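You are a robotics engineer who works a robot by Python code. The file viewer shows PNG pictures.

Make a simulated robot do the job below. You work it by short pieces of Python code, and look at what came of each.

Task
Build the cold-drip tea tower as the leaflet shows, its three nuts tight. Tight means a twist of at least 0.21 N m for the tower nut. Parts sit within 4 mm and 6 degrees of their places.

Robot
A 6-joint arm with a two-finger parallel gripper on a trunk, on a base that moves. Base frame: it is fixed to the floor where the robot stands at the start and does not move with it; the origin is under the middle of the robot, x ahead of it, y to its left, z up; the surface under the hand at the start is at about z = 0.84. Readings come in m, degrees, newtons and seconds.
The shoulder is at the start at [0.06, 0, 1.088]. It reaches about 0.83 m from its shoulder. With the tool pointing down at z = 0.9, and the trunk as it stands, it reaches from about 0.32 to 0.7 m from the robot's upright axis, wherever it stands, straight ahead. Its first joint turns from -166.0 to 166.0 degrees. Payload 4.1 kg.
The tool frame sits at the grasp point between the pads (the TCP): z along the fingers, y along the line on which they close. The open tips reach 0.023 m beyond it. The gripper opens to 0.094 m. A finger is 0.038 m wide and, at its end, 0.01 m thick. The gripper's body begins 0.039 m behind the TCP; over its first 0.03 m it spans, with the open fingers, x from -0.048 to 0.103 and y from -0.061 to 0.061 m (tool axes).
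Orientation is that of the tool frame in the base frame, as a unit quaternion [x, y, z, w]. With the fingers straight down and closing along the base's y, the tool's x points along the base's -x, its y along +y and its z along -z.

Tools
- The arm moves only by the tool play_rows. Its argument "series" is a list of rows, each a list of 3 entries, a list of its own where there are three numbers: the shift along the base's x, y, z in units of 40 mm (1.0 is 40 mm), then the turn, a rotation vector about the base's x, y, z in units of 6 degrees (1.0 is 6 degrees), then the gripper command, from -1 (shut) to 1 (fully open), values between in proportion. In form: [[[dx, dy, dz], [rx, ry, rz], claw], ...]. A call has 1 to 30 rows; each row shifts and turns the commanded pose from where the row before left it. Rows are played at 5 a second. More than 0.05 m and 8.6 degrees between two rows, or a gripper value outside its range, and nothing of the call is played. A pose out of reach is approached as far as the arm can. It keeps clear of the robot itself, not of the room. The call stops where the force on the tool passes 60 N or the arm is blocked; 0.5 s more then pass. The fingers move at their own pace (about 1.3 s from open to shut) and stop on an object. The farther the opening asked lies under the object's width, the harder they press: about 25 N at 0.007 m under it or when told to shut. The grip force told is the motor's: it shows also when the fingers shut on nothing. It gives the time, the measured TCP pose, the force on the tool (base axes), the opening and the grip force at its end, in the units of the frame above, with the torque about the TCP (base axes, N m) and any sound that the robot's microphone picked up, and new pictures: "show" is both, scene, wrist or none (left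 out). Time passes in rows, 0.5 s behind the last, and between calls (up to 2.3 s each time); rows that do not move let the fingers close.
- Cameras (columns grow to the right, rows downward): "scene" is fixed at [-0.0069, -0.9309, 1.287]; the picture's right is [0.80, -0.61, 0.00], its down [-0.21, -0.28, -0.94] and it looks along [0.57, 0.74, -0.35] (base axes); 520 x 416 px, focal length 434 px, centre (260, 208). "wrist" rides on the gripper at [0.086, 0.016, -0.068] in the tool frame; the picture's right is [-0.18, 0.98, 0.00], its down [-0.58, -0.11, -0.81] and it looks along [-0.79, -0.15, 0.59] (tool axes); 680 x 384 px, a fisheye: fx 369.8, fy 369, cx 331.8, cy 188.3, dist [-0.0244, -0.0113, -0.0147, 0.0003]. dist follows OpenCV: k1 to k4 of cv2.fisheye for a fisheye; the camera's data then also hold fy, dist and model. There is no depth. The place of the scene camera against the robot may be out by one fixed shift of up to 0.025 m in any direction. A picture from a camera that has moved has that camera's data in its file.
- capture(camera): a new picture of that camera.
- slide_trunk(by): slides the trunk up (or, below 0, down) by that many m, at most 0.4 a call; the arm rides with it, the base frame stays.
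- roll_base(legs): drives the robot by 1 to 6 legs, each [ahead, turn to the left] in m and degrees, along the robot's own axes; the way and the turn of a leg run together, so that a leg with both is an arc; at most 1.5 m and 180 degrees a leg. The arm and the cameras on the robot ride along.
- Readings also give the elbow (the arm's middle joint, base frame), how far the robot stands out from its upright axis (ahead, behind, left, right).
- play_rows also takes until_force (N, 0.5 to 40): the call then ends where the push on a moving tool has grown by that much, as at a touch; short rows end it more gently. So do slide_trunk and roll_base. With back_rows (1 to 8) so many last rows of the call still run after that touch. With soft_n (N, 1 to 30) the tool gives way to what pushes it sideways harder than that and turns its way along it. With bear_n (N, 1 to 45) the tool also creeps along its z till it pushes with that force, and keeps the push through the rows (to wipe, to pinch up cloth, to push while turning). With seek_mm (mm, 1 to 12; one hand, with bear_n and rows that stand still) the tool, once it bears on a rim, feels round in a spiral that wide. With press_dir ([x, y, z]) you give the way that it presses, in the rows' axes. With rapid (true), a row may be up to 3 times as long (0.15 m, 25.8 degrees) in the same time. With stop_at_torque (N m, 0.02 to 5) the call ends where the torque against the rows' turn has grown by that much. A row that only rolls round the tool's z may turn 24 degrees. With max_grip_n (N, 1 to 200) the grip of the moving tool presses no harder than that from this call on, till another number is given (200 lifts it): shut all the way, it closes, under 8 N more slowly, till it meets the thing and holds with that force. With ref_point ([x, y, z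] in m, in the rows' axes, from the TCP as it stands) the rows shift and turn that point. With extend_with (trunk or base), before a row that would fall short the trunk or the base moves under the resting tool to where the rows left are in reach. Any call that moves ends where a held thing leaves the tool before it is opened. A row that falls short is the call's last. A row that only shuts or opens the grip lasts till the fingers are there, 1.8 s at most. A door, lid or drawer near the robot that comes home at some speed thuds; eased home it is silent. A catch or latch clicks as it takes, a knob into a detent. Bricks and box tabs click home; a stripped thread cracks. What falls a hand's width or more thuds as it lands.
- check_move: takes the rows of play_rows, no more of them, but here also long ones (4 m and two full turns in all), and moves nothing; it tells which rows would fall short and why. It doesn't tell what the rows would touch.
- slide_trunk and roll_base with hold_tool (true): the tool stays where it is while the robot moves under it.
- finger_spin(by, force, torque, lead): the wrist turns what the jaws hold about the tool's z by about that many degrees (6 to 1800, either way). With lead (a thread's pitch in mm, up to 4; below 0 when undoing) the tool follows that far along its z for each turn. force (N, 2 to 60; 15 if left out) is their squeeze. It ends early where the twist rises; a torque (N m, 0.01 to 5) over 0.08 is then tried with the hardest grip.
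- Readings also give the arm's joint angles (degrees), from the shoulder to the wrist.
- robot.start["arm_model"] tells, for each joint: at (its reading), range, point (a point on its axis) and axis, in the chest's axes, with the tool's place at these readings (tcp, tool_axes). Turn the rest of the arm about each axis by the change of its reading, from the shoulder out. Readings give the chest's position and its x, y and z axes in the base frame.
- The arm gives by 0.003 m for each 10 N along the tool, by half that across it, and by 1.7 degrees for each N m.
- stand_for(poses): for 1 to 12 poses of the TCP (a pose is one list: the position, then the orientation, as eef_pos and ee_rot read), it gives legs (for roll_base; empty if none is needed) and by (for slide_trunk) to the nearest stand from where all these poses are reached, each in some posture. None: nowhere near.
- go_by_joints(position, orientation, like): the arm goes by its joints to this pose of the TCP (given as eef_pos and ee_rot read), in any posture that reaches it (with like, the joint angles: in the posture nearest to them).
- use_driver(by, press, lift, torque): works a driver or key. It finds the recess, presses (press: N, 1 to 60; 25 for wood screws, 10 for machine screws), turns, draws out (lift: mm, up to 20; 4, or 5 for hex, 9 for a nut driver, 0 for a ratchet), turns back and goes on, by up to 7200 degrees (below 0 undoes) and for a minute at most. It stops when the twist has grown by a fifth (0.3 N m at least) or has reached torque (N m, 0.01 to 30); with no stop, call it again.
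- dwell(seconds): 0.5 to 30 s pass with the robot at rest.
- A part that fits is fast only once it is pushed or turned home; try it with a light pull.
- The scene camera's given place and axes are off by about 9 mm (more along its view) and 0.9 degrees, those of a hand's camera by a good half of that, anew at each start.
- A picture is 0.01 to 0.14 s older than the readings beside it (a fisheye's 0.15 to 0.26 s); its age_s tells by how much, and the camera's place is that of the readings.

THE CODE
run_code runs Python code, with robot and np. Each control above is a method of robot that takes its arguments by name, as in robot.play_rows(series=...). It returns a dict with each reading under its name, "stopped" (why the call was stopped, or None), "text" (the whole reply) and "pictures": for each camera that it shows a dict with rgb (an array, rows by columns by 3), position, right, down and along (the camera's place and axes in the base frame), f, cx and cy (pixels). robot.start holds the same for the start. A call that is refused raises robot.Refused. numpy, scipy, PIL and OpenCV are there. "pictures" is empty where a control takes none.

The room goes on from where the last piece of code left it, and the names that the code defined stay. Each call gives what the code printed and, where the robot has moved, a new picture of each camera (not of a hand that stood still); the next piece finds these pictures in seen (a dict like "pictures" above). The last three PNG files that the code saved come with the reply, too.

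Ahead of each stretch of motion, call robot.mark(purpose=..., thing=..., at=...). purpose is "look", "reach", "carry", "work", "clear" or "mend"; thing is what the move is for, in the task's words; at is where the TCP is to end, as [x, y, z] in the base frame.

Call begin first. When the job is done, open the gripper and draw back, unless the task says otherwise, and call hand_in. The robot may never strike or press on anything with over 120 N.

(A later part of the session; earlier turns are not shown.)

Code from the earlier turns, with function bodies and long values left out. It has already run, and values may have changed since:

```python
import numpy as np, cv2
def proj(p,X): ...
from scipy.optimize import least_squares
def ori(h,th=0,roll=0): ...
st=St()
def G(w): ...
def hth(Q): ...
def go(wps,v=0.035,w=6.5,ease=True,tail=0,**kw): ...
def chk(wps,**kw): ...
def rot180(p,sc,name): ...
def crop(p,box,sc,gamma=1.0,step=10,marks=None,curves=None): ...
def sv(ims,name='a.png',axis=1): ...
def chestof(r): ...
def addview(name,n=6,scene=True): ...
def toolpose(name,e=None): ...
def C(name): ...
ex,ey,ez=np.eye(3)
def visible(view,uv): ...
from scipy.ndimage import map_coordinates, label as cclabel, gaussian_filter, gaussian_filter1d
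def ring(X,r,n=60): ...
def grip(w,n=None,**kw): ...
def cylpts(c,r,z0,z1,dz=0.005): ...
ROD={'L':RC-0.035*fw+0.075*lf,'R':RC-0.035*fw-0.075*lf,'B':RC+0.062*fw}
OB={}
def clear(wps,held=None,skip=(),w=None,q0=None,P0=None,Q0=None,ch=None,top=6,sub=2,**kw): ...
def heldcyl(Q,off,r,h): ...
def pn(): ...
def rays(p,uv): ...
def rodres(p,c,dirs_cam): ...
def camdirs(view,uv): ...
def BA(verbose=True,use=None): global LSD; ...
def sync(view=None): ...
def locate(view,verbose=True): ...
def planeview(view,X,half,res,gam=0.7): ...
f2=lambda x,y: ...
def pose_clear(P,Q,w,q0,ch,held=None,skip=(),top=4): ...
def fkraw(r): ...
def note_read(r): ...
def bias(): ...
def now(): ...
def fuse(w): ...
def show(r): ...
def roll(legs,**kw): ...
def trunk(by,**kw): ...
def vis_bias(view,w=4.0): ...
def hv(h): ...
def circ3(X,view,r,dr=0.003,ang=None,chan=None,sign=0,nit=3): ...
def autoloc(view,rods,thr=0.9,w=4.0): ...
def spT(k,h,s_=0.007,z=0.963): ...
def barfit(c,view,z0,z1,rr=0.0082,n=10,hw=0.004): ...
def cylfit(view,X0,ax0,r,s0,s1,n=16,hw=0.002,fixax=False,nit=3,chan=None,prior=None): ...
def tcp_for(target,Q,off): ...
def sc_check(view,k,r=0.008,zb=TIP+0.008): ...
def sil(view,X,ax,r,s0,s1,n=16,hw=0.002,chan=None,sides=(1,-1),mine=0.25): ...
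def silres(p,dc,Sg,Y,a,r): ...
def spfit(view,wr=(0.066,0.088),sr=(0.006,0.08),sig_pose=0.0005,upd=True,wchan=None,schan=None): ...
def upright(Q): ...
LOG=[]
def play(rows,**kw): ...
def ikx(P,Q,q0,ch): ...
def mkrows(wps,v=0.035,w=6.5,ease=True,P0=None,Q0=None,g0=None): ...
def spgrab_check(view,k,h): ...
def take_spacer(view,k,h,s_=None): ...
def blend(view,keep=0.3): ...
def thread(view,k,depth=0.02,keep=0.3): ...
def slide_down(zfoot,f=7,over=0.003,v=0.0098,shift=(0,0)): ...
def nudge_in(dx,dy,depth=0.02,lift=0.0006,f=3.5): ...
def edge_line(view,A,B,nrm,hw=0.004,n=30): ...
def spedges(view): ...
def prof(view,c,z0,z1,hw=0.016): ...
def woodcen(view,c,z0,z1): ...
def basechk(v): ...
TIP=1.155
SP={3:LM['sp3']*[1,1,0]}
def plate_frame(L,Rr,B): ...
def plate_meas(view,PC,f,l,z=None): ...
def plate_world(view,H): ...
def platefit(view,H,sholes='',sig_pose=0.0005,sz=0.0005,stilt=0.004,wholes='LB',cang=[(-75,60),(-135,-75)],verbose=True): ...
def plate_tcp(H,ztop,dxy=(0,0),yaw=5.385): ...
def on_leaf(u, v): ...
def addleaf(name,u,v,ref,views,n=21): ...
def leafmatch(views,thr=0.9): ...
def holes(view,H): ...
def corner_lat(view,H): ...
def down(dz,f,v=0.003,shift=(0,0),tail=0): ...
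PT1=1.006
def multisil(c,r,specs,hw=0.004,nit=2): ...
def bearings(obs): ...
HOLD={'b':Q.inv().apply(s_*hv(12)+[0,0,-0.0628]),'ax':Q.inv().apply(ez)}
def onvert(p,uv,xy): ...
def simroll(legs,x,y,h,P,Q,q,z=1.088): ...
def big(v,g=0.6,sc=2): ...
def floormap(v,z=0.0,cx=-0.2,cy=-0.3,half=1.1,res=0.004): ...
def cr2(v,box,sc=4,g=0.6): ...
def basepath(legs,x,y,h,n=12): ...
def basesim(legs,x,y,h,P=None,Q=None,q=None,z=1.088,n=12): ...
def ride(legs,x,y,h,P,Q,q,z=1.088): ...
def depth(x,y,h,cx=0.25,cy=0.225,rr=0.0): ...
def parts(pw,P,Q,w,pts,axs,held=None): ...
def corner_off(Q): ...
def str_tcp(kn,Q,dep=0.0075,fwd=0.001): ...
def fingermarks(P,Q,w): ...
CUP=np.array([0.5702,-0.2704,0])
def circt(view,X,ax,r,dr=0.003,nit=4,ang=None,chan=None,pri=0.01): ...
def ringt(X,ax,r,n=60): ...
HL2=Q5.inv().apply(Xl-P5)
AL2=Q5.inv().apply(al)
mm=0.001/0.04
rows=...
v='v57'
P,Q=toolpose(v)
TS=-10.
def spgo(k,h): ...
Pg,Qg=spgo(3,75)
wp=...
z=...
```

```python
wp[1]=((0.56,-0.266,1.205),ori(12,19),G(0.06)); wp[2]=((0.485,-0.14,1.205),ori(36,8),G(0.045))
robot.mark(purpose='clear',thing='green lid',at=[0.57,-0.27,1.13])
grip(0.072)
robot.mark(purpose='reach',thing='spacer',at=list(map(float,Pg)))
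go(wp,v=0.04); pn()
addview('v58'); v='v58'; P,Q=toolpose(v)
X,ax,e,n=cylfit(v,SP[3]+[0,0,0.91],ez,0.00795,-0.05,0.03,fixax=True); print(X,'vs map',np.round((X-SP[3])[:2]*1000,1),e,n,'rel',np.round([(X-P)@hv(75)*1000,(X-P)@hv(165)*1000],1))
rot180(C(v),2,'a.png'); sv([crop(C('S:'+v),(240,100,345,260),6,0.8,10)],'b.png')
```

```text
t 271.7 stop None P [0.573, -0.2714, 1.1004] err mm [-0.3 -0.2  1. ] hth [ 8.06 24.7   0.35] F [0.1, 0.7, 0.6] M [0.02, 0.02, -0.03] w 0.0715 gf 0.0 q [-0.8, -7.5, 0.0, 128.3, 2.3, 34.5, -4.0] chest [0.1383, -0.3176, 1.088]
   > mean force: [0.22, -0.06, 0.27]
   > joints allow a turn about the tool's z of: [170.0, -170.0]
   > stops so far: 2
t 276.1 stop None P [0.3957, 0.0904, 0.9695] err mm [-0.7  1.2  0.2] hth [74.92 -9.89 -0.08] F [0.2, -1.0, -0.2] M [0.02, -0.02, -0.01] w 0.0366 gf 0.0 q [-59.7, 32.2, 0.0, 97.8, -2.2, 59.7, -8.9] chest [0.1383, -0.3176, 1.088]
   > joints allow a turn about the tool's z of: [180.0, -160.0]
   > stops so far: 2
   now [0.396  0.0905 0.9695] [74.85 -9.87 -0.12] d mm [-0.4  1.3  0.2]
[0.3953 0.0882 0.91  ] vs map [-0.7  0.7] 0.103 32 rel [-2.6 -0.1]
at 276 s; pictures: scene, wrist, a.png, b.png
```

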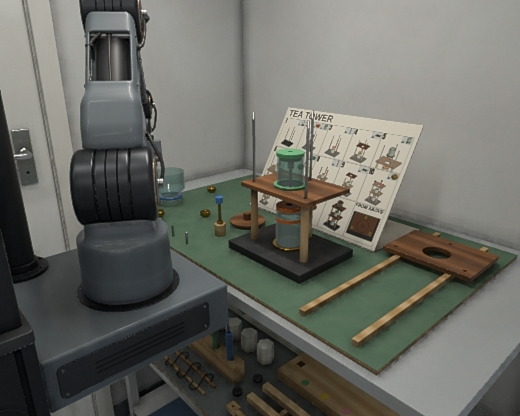

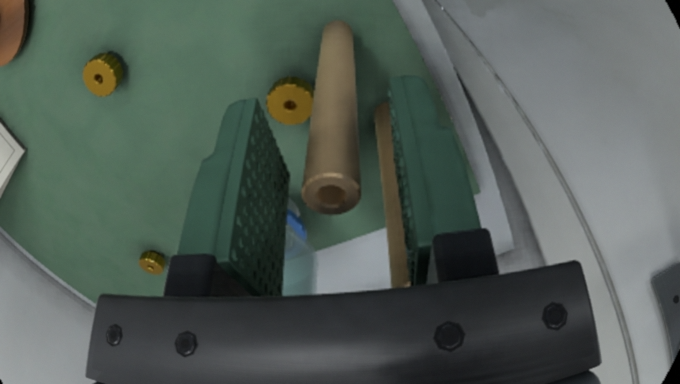

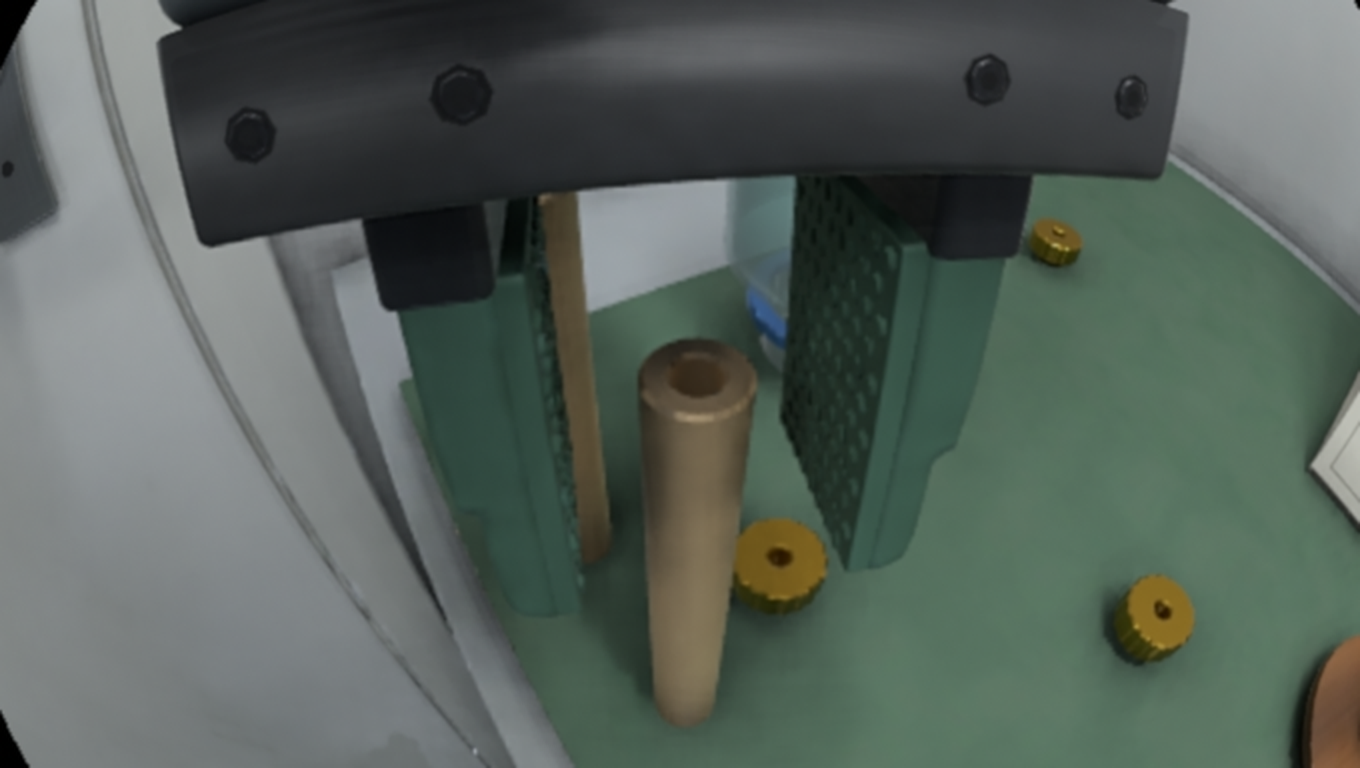

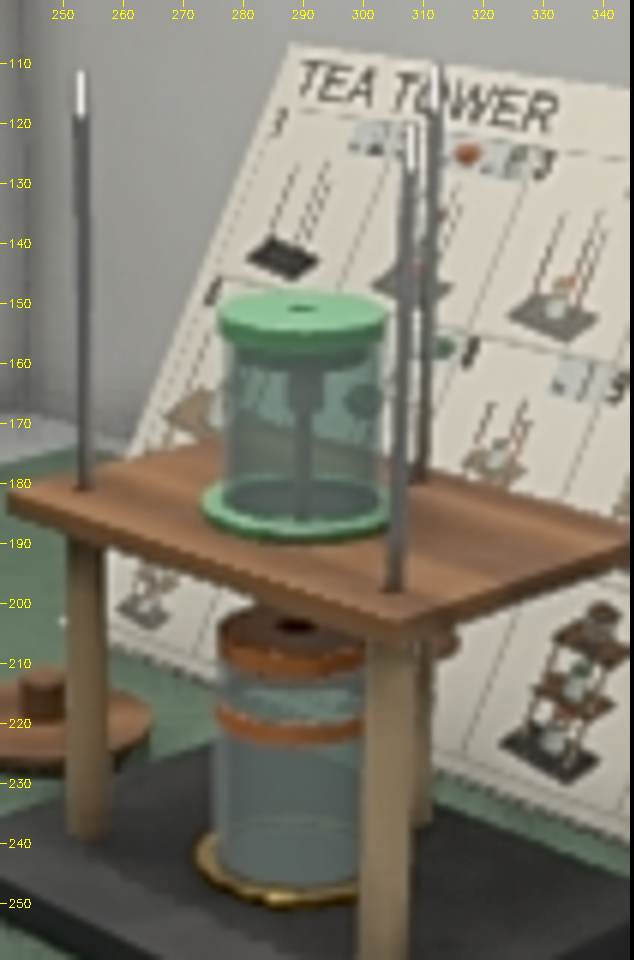

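```python
print([l['kw'] for l in LOG if 'max_grip_n' in l['kw']])
grip(0.0,25)
addview('g_sp3',n=8)
SPL=0.126
def edgepts(view,Pp,Nn,hw=0.0015,mine=0.3,chan=None):
    """sub-pixel edge along the 3D directions Nn from the points Pp; returns uv and index"""
    p=C(view); t=np.linspace(-hw,hw,61); UV=[];I_=[]
    for i,(X,n_) in enumerate(zip(Pp,Nn)):
        uv=proj(p,X+t[:,None]*n_).astype(np.float32)[None]
        if not visible(view,uv): continue
        I=cv2.remap(p['f32'],uv[...,0],uv[...,1],cv2.INTER_CUBIC)[0]; dI=gaussian_filter1d(I,3,axis=0,order=1,mode='nearest')
        e=np.linalg.norm(dI,axis=1) if chan is None else -(dI@np.array(chan,float)); k=e[1:-1].argmax()+1
        if k<3 or k>57 or e[k]<mine: continue
        kk=k+(e[k-1]-e[k+1])/(2*(e[k-1]-2*e[k]+e[k+1])); UV.append(proj(p,X+(-hw+kk*hw/30)*n_)); I_.append(i)
    return np.array(UV).reshape(-1,2),np.array(I_,int)
def arcpts(view,X,ax,r,a0,a1,n=15,hw=0.0015,**kw):
    o=C(view)['position']; d=o-X; d-=ax*(d@ax); d/=np.linalg.norm(d); e=np.cross(ax,d); a=np.radians(np.linspace(a0,a1,n)); D=np.outer(np.cos(a),d)+np.outer(np.sin(a),e)
    return edgepts(view,X+r*D,D,hw,**kw)[0]
def arcres(p,dc,X,ax,r):
    E=dc@np.array([p['right'],p['down'],p['along']]); Y=p['position']+E*(((X-p['position'])@ax)/(E@ax))[:,None]; return (np.linalg.norm(Y-X,axis=1)-r)*1000
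def spfit2(view,b,a,L=0.1255,sa=0.02,sb=0.003,nit=2,srange=(0.004,0.088),verbose=True,fixL=0.0003):
    p=C(view); b0=b.copy(); a0=a.copy(); r=0.00795
    for it in range(nit):
        uw,sw=sil(view,b,a,r,*srange,24,hw=0.0015); dw=camdirs(view,uw)
        uf=arcpts(view,b,a,r,-60,60,13,hw=0.003); df=camdirs(view,uf) if len(uf) else None
        ut=arcpts(view,b+a*L,a,r-0.0002,125,235,15,hw=0.0015); dt=camdirs(view,ut) if len(ut) else None
        def un(x): aa=a0+np.r_[x[3:5],0]; aa/=np.linalg.norm(aa); return b0+x[:3],aa
        def f(x):
            Y,aa=un(x); out=[x[:3]/sb,x[3:5]/sa,[x[5]/0.00006,x[6]/fixL],silres(p,dw,sw,Y,aa,r+x[5])/0.06]
            if df is not None: out.append(arcres(p,df,Y,aa,r+x[5])/0.2)
            if dt is not None: out.append(arcres(p,dt,Y+aa*(L+x[6]),aa,r-0.0002+x[5])/0.15)
            return np.concatenate(out)
        s=least_squares(f,np.zeros(7),loss='soft_l1',f_scale=2,x_scale=0.001); b,a=un(s.x)
    sd=np.sqrt(np.diag(np.linalg.inv(s.jac.T@s.jac)))
    if verbose: print('foot',b,'shift',np.round(s.x[:3]*1000,2),'lean',np.round(np.degrees(a[:2]),2),'dr,dL',np.round(s.x[5:]*1000,2),'n',len(uw),len(uf),len(ut),'cost',round(s.cost,1),'sd',np.round(sd[:3]*1000,2),np.round(np.degrees(sd[3:5]),2))
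    return b,a
for v in ('v58','g_sp3'):
    b,a=spfit2(v,np.array([0.3953,0.0882,0.8488]),ez.copy()); P,Q=toolpose(v); print(Q.inv().apply(b-P)*1000,Q.inv().apply(a))
sv([crop(C(v),(280,5,390,225),5,0.7,20,curves=[ringt(b,a,0.008,30),ringt(b+a*0.1255,a,0.008,30)])],'a.png')
```

```text
[{'max_grip_n': 20}, {'max_grip_n': 20}, {'bear_n': 5, 'seek_mm': 3, 'press_dir': [0, 0, -1], 'max_grip_n': 200}, {'max_grip_n': 200}, {'max_grip_n': 18}, {'max_grip_n': 15}, {'max_grip_n': 15}]
t 277.1 stop None P [0.3956, 0.0907, 0.9693] err mm [-0.8  1.5  0. ] hth [75.18 -9.96 -0.15] F [-0.1, -0.4, 1.1] M [0.04, -0.02, 0.0] w 0.0144 gf 25.6 q [-59.8, 32.2, 0.0, 97.8, -2.3, 59.7, -9.1] chest [0.1384, -0.3175, 1.088]
   > mean force: [0.02, 0.29, -0.24]
   > joints allow a turn about the tool's z of: [180.0, -160.0]
   > stops so far: 2
foot [0.3958 0.0892 0.8489] shift [0.52 1.03 0.14] lean [-0.31 -0.56] dr,dL [ 0.07 -0.21] n 48 13 15 cost 95.6 sd [0.13 0.25 0.68] [0.08 0.16]
[-19.1382  -0.0623 118.7508] [ 0.1822  0.0004 -0.9833]
foot [0.3958 0.0892 0.8486] shift [ 0.49  1.   -0.24] lean [0.09 0.06] dr,dL [ 0.04 -0.77] n 47 13 15 cost 460.8 sd [0.16 0.31 0.93] [0.16 0.26]
[-19.169   -0.1571 119.3649] [ 0.1708 -0.0044 -0.9853]
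at 277 s; pictures: scene, wrist, a.png
```

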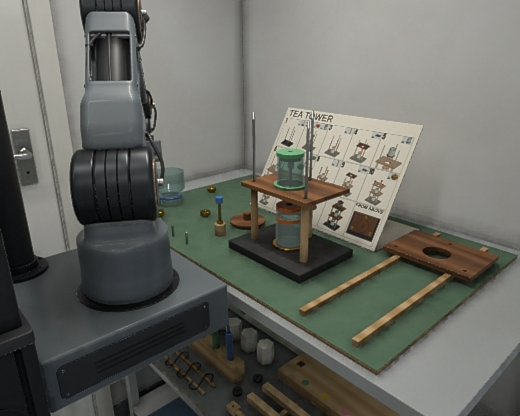

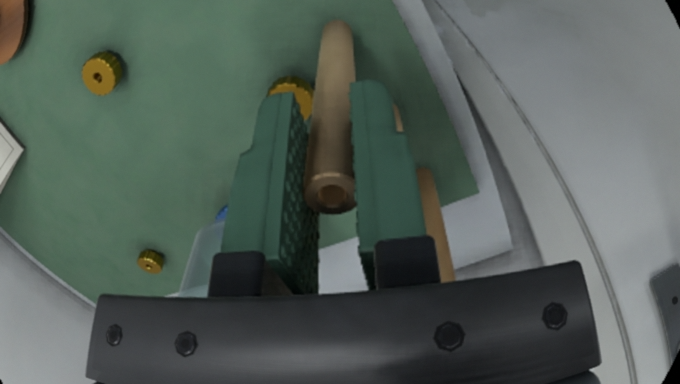

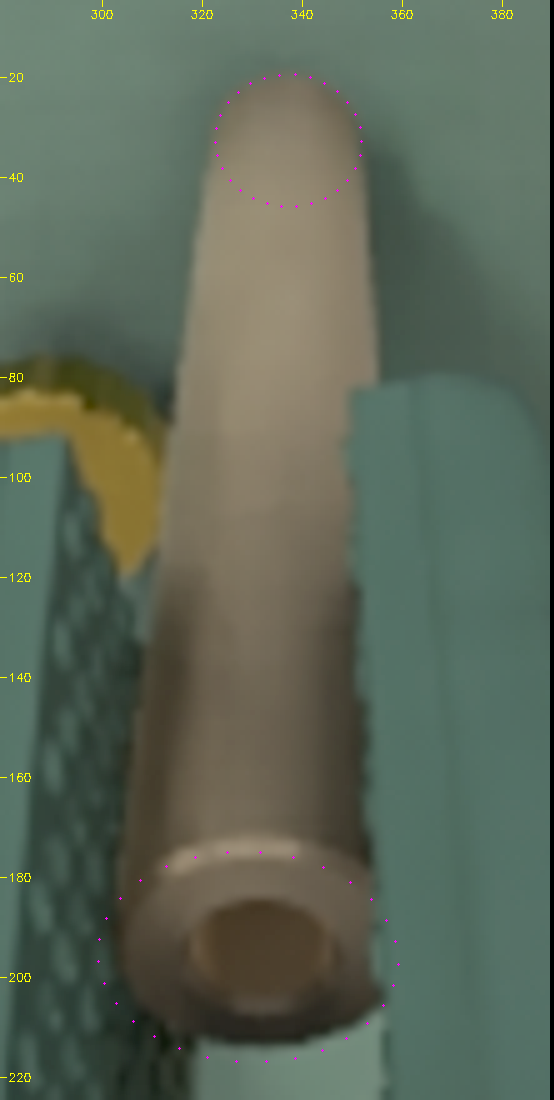

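```python
SPC=dict(r=0.008,cf=0.0,ct=0.0003,L=0.1255)
def spfit2(view,b,a,sa=0.02,sb=0.003,nit=2,closed=True,verbose=True,cal=False,chan=None,hw=0.0015):
    p=C(view); b0=b.copy(); a0=a.copy(); r=SPC['r']; L=SPC['L']
    for it in range(nit):
        uw,sw=sil(view,b,a,r,0.004,0.048 if closed else 0.115,18,hw=hw,chan=chan)
        if closed:
            sd_=1 if np.cross(a,b-p['position'])@p['right']<0 else -1
            u2,s2=sil(view,b,a,r,0.10,0.12,6,hw=0.001,sides=(sd_,),chan=(1,0,-1),mine=0.1)
            if len(u2): uw=np.r_[uw,u2]; sw=np.r_[sw,s2]
        dw=camdirs(view,uw)
        uf=arcpts(view,b,a,r-SPC['cf'],-60,60,13,hw=0.003,chan=chan,mine=0.1); df=camdirs(view,uf) if len(uf) else None
        ut=arcpts(view,b+a*L,a,r-SPC['ct'],160,200,7,hw=0.002); dt=camdirs(view,ut) if len(ut) else None
        def un(x): aa=a0+np.r_[x[3:5],0]; aa/=np.linalg.norm(aa); return b0+x[:3],aa
        def f(x):
            Y,aa=un(x); out=[x[:3]/sb,x[3:5]/sa,x[5:]/(np.array([0.0003,0.002,0.002]) if cal else np.array([0.00005,0.0001,0.00005])),silres(p,dw,sw,Y,aa,r+x[5])/0.08]
            if df is not None: out.append(arcres(p,df,Y,aa,r-SPC['cf']+x[6])/0.2)
            if dt is not None: out.append(arcres(p,dt,Y+aa*L,aa,r-SPC['ct']+x[7])/0.1)
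            return np.concatenate(out)
        s=least_squares(f,np.zeros(8),loss='soft_l1',f_scale=2,x_scale=0.001); b,a=un(s.x); hw=0.0012
    sd=np.sqrt(np.diag(np.linalg.inv(s.jac.T@s.jac))); P,Q=toolpose(view)
    if verbose: print(view,'foot',b,'shift',np.round(s.x[:3]*1000,2),'lean',np.round(np.degrees(a[:2]),2),'dr',np.round(s.x[5:]*1000,2),'n',len(uw),len(uf),len(ut),'cost',round(s.cost,1),'sd',np.round(sd[:3]*1000,2),'hand',np.round(Q.inv().apply(b-P)*1000,2),np.round(Q.inv().apply(a),4))
    return b,a,s.x
b0=np.array([0.3953,0.0882,0.8488])
for ch in (None,(1,-0.6,-0.4)):
    b,a,x=spfit2('v58',b0,ez.copy(),sa=0.002,sb=np.array([0.003,0.003,0.0006]),closed=False,cal=True,chan=ch)
    b,a,x=spfit2('g_sp3',b,ez.copy(),sa=0.002,sb=np.array([0.003,0.003,0.0006]),closed=True,cal=True,chan=ch)
sv([crop(C(v),(280,5,390,225),5,0.7,20,curves=[ringt(b,a,0.008,30),ringt(b+a*0.1255,a,0.008,30),ringt(b+a*0.1255,a,0.0038,30)]) for v in ('v58','g_sp3')],'a.png')
```

```text
v58 foot [0.3953 0.0883 0.8488] shift [ 0.04  0.1  -0.03] lean [-0.04  0.02] dr [-0.06 -0.98 -0.2 ] n 36 13 7 cost 66.5 sd [0.26 0.51 0.58] hand [-18.16   0.16 119.09] [ 0.1713 -0.0015 -0.9852]
g_sp3 foot [0.3959 0.0891 0.8487] shift [ 0.57  0.77 -0.07] lean [-0.32  0.08] dr [ 0.08 -0.09 -0.66] n 42 13 7 cost 82.1 sd [0.17 0.34 0.58] hand [-19.05  -0.31 119.24] [ 0.1723  0.0026 -0.985 ]
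v58 foot [0.3957 0.089  0.8486] shift [ 0.42  0.82 -0.22] lean [0.  0.1] dr [-0.01 -0.32 -0.97] n 34 13 7 cost 38.5 sd [0.19 0.37 0.59] hand [-18.97  -0.02 119.15] [ 0.1698 -0.0017 -0.9855]
g_sp3 foot [0.3959 0.089  0.8485] shift [ 0.14 -0.01 -0.11] lean [-0.32  0.04] dr [ 0.05 -0.2  -0.26] n 42 13 7 cost 63.0 sd [0.18 0.35 0.58] hand [-19.02  -0.27 119.48] [ 0.1729  0.0025 -0.9849]
at 277 s; pictures: a.png
```

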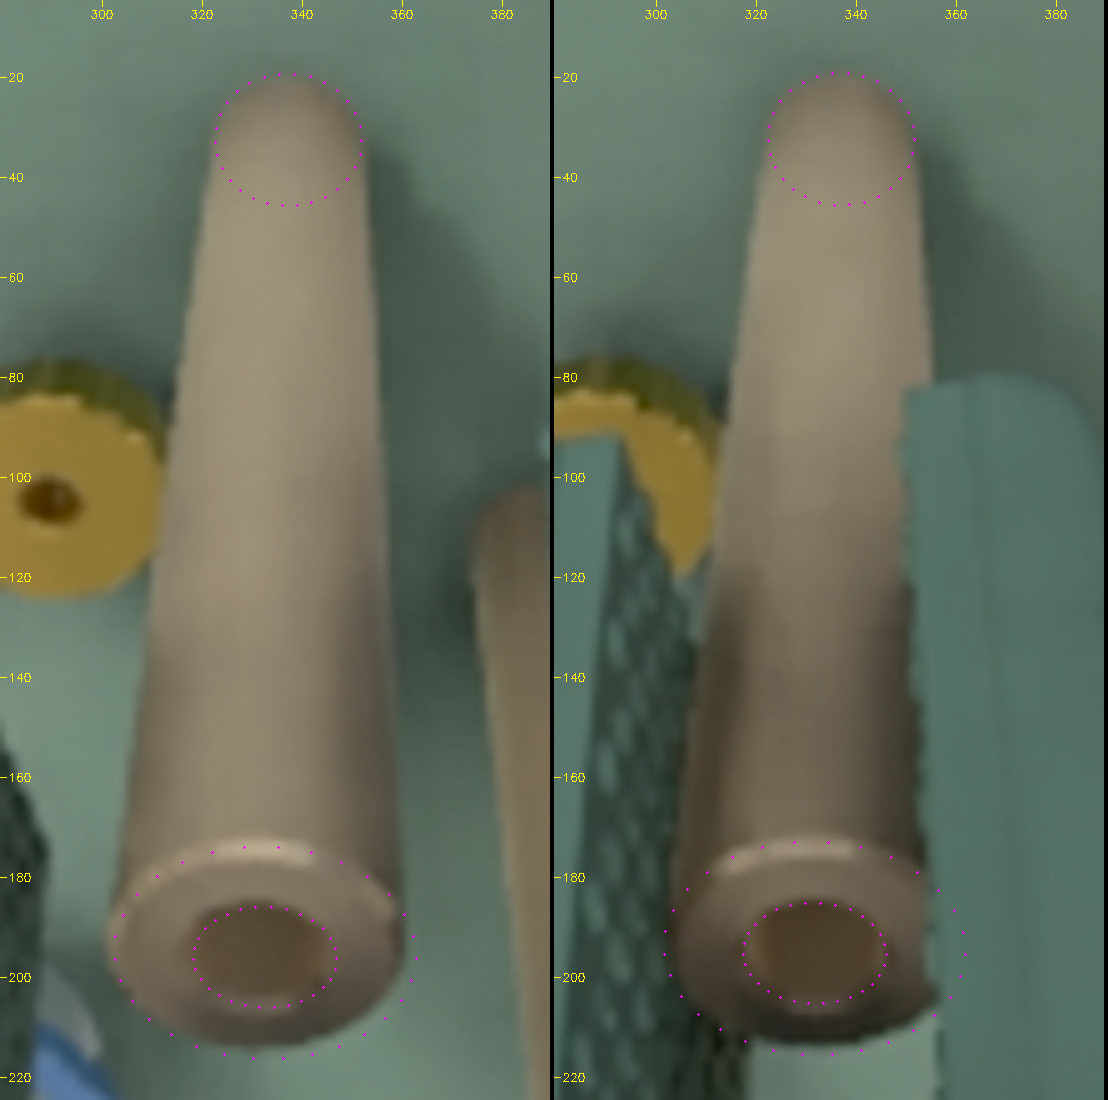

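```python
SPC.update(cf=0.0003,ct=0.0006)
HOLD['b']=np.array([-0.0189,-0.0002,0.1193]); HOLD['ax']=np.array([0.172,0.001,-0.9851]); HOLD['ax']/=np.linalg.norm(HOLD['ax'])
OB.pop('sp3',None); held=(HOLD['b']+HOLD['ax']*0.063,HOLD['ax'],0.008,0.063)
Qc=upright(ori(10,TS)); Pc=tcp_for(ROD['B']+[0,0,TIP+0.006],Qc,HOLD['b']); print(Pc,hth(Qc))
wp=[(st.P+[0,0,0.042],None),((0.425,0.04,1.14),ori(62,TS)),((0.535,-0.105,1.285),ori(30,TS)),((Pc[0]-0.015,Pc[1]+0.025,1.297),ori(12,TS)),(Pc,Qc)]
clear(wp,held=held,w=0.016,top=6,v=0.04)
rows=mkrows(wp,v=0.04)[0]; print(np.round(np.cumsum([r[0] for r in rows[:5]],0)*40,1)); print(robot.check_move(series=rows)['text'])
```

```text
[ 0.634  -0.265   1.2818] [10.   -9.9   0.06]
19 rows; ik err 0 q end [ -1.5  20.1   0.   61.1  -0.6 108.7  -3.7] max dq [5.7 4.  0.  4.1 0.5 5.3 2. ] min [-59.6  10.    0.   60.2  -2.1  59.7  -9.5] max [ -1.5  32.2   0.   97.9   0.2 110.8   1.4]
   [('held', 'rodB', 3, 19), ('body', 'sp2', 24, 0), ('fing', 'sp2', 25, 0), ('held', 'nut3', 26, 0), ('rail', 'sp2', 35, 0), ('held', 'sp2', 43, 0)]
[[  0.    0.   10.1]
 [  0.    0.   34.1]
 [  2.2  -4.   72.9]
 [  9.8 -17.4 111.3]
 [ 20.4 -35.7 147.2]]
every row is in reach
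at 277 s; pictures: scene, wrist
```

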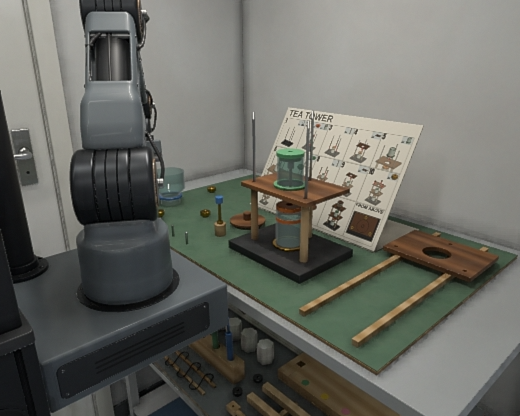

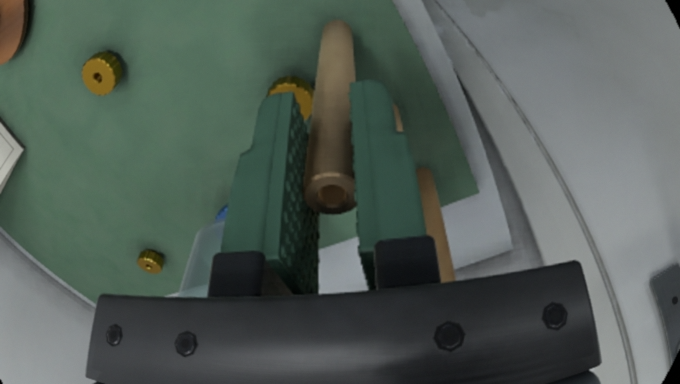

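```python
EZ=([0.15,0.3,0.5,0.8],[0.7,0.42,0.2,0.07])
robot.mark(purpose='carry',thing='spacer',at=[float(Pc[0]),float(Pc[1]),1.127])
go(wp,v=0.04,ease=EZ); pn()
addview('v59',n=8); v='v59'; autoloc(v,[('B',1.02,1.12)]); rot180(C(v),2,'a.png')
P,Q=toolpose(v); b,a,x=spfit2(v,P+Q.apply(HOLD['b']),Q.apply(HOLD['ax']),sa=0.01,sb=0.0005); print('off',np.round((b-ROD['B'])[:2]*1000,2))
sv([crop(C(v),(280,0,390,120),8,0.7,20,curves=[ringt(b,a,0.008,30),ring(ROD['B']+[0,0,1.12],0.003,12),ring(ROD['B']+[0,0,1.09],0.003,12)]),crop(C('S:'+v),(290,40,335,135),10,0.8,10,curves=[ringt(b,a,0.008,30),ringt(b+a*0.08,a,0.008,30),ring(ROD['B']+[0,0,TIP],0.003,12)])],'b.png')
```

```text
t 281.9 stop None P [0.6323, -0.2643, 1.2812] err mm [-1.7  0.7 -0.6] hth [ 9.8  -9.92 -0.19] F [0.1, 0.1, -0.7] M [0.03, 0.01, 0.02] w 0.0144 gf 24.6 q [-1.7, 19.9, 0.0, 61.2, -0.7, 108.8, -3.5] chest [0.1383, -0.3176, 1.088]
   > joints allow a turn about the tool's z of: [170.0, -160.0]
   > stops so far: 2
   now [ 0.6327 -0.2641  1.2822] [ 9.87 -9.92 -0.13] d mm [-1.3  0.9  0.4]
B v59 3 off [-0.1 -0.1 -0.1] w 6.0
v59 n 38 1 P [ 0.6327 -0.2641  1.2811] [ 9.91 -9.97 -0.06] e [-0.   0.  -0.7] [0.06 0.07 0.04] sd [0.4 0.3 0.3] cost 9.3 vs cmd [-1.3  0.9 -0.6]
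   bias [ 0.2  0.2 -0.5]
v59 foot [ 0.6303 -0.2647  1.1605] shift [-0.39  0.06  0.16] lean [0.01 0.17] dr [-0.02  0.03 -0.  ] n 42 13 7 cost 310.5 sd [0.2  0.03 0.41] hand [-18.5   -0.08 119.21] [ 0.1725  0.0018 -0.985 ]
off [-1.82  0.65]
at 282 s; pictures: scene, wrist, a.png, b.png
```

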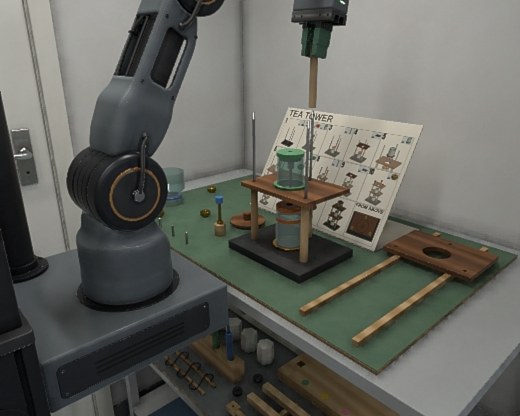

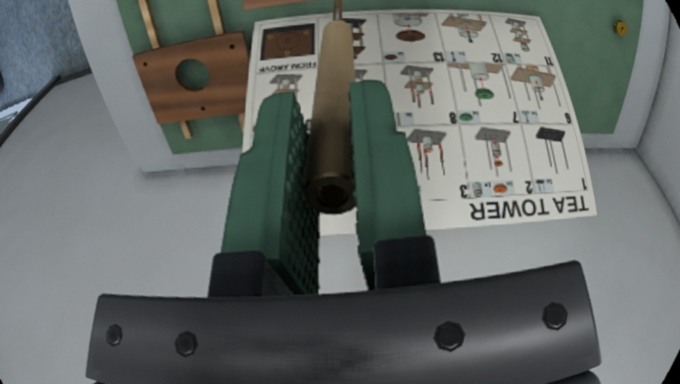

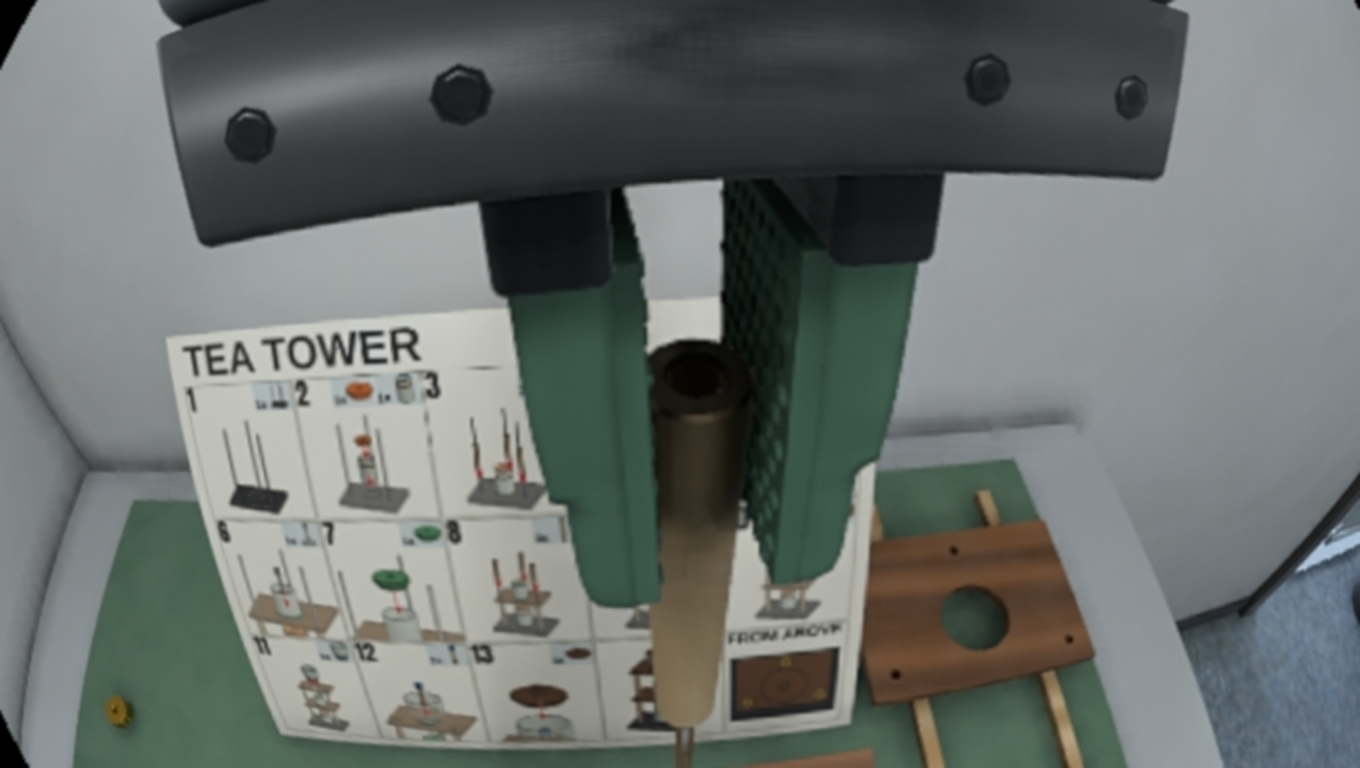

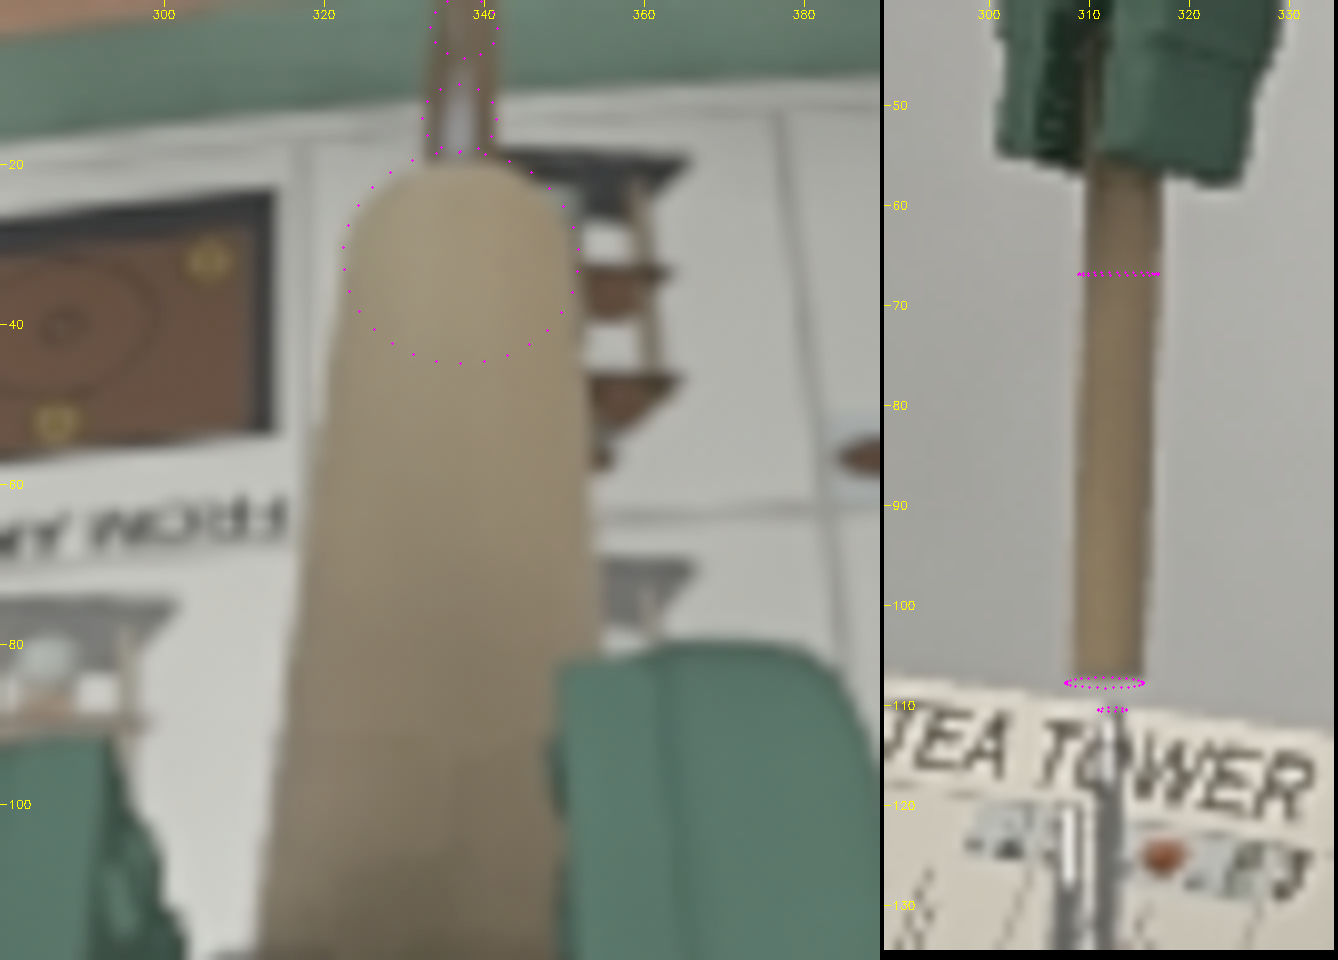

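```python
def scenelat(view,X,ax,r,s0,s1,n=24,hw=0.003):
    uv,sg=sil('S:'+view,X,ax,r,s0,s1,n,hw=hw); rs=silres(C('S:'+view),camdirs('S:'+view,uv),sg,X,ax,r); return round(float(np.mean(rs[sg>0])+np.mean(rs[sg<0]))/2,2),round(float(np.mean(rs[sg>0])-np.mean(rs[sg<0]))/2,2)
b=P+Q.apply(HOLD['b']); a=Q.apply(HOLD['ax']); print('off',np.round((b-ROD['B'])[:2]*1000,2),'scene resid',scenelat(v,b,a,0.008,0.008,0.09),'test +1mm right',scenelat(v,b+[0.00072,-0.00069,0],a,0.008,0.008,0.09))
r=down(0.026,3,v=0.0025,shift=(0.0002,-0.0002))
addview('v60',n=6); v='v60'; autoloc(v,[('B',1.02,1.11)],w=2); P,Q=toolpose(v); b=P+Q.apply(HOLD['b']); print(b,'off',np.round((b-ROD['B'])[:2]*1000,2))
sv([crop(C(v),(280,0,390,120),8,0.7,20,curves=[ringt(b,a,0.008,30)]),crop(C('S:'+v),(290,40,335,135),10,0.8,10)],'b.png')
```

```text
off [-1.42  0.6 ] scene resid (-0.34, -0.28) test +1mm right (0.66, -0.29)
t 284.6 stop stopped in row 11: the force on the tool changed by as much as was asked; the commanded pose now lies on the row's line, as far along as the tool got P [0.6335, -0.2656, 1.2617] err mm [-0.7 -0.4  5.9] hth [ 9.91 -9.91 -0.18] F [-0.4, -0.6, 1.6] M [-0.06, -0.04, 0.03] w 0.0144 gf 24.6 q [-1.7, 18.9, 0.0, 66.3, -0.7, 104.7, -3.4] chest [0.1384, -0.3176, 1.088]
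   > joints allow a turn about the tool's z of: [170.0, -160.0]
   > stops so far: 2
   > stopped in row 11: the force on the tool changed by as much as was asked; the commanded pose now lies on the row's line, as far along as the tool got
   now [ 0.6334 -0.2644  1.2613] [ 9.9  -9.92 -0.14] d mm [-0.8  0.8  0. ]
B v60 4 off [-0.3 -0.3  0.5 -0.2] w 5.9
v60 n 38 1 P [ 0.6336 -0.2641  1.2608] [10.   -9.9  -0.07] e [-0.   0.2 -0.4] [ 0.08 -0.01  0.09] sd [0.3 0.2 0.2] cost 12.3 vs cmd [-0.6  1.1 -0.5]
   bias [ 0.3  0.2 -0.5]
[ 0.6318 -0.2648  1.14  ] off [-0.38  0.63]
at 285 s; pictures: scene, wrist, b.png
```

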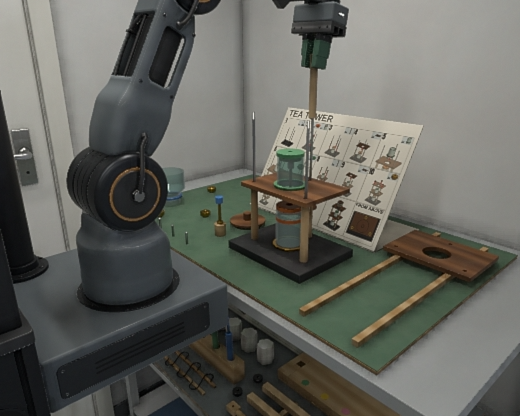

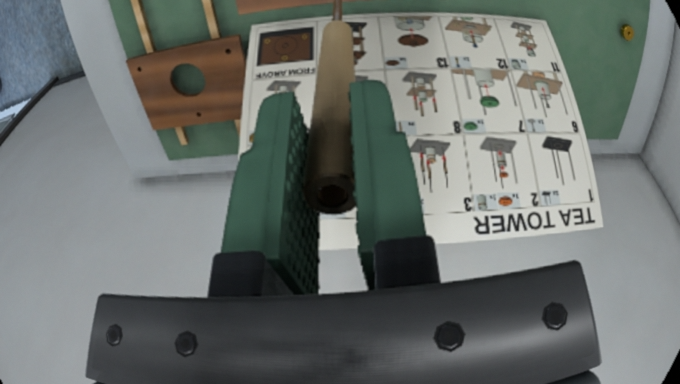

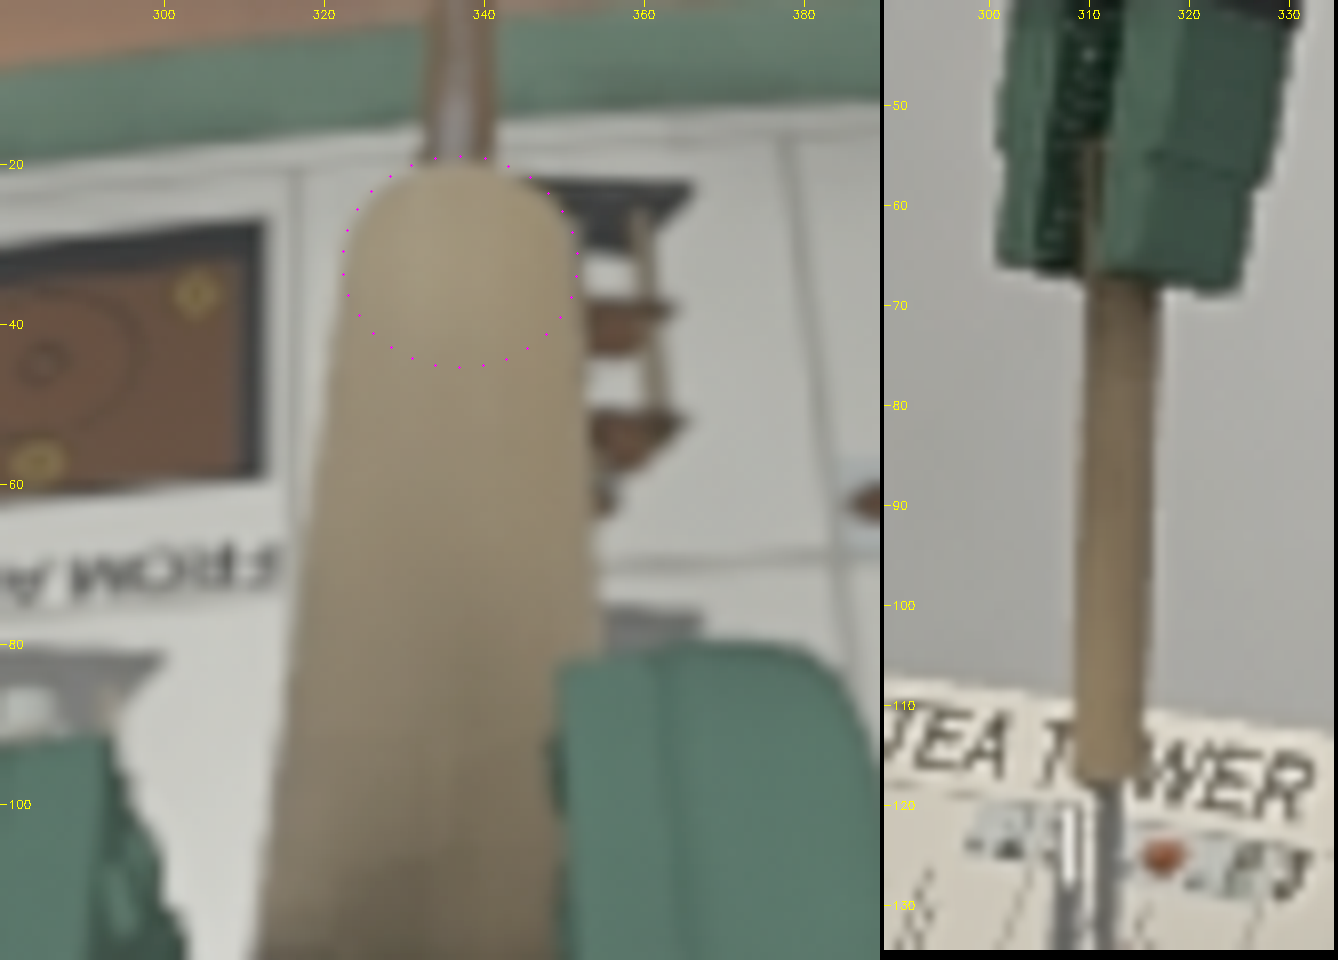

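```python
r=nudge_in(0.0002,-0.0007,depth=0.012,lift=0.0005,f=4)
if not r['stopped']:
    r=slide_down(PT1,f=7)
addview('v61',n=6); v='v61'; autoloc(v,[],w=2); P,Q=toolpose(v); b=P+Q.apply(HOLD['b']); print(b,'off',np.round((b-ROD['B'])[:2]*1000,2))
rot180(C(v),2,'a.png'); sv([crop(C('S:'+v),(240,80,345,210),7,0.8,10)],'b.png')
```

```text
t 286.2 stop None P [0.6336, -0.2648, 1.2473] err mm [-0.8  1.1 -2. ] hth [ 9.8  -9.92 -0.19] F [0.5, 0.1, 0.6] M [0.0, -0.04, 0.0] w 0.0144 gf 24.9 q [-1.6, 18.5, 0.0, 69.1, -0.7, 102.4, -3.5] chest [0.1384, -0.3176, 1.088]
   > joints allow a turn about the tool's z of: [170.0, -160.0]
   > stops so far: 2
   now [ 0.6336 -0.2648  1.2479] [ 9.86 -9.97 -0.14] d mm [-0.8  1.1 -1.4]
t 292.2 stop stopped in row 15: the force on the tool changed by as much as was asked; the commanded pose now lies on the row's line, as far along as the tool got P [0.6342, -0.2653, 1.1267] err mm [-0.2  0.6  2.9] hth [ 9.8  -9.92 -0.19] F [0.4, -0.4, 1.0] M [-0.02, -0.03, -0.01] w 0.0144 gf 25.4 q [-1.7, 19.3, 0.0, 88.7, -0.7, 81.9, -3.2] chest [0.1384, -0.3176, 1.0879]
   > joints allow a turn about the tool's z of: [170.0, -160.0]
   > stops so far: 2
   > stopped in row 15: the force on the tool changed by as much as was asked; the commanded pose now lies on the row's line, as far along as the tool got
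   now [ 0.6343 -0.2643  1.1263] [ 9.89 -9.92 -0.15] d mm [-0.1  1.6  0. ]
foot [ 0.6325 -0.2651  1.0055]
v61 n 26 0 P [ 0.634  -0.2642  1.1259] [ 9.95 -9.98 -0.1 ] e [-0.4  0.1 -0. ] [0.03 0.07 0.06] sd [0.3 0.2 0.3] cost 11.9 vs cmd [-0.4  1.7 -0.3]
   bias [ 0.3  0.2 -0.5]
[ 0.632  -0.2649  1.0052] off [-0.14  0.46]
at 292 s; pictures: scene, wrist, a.png, b.png
```

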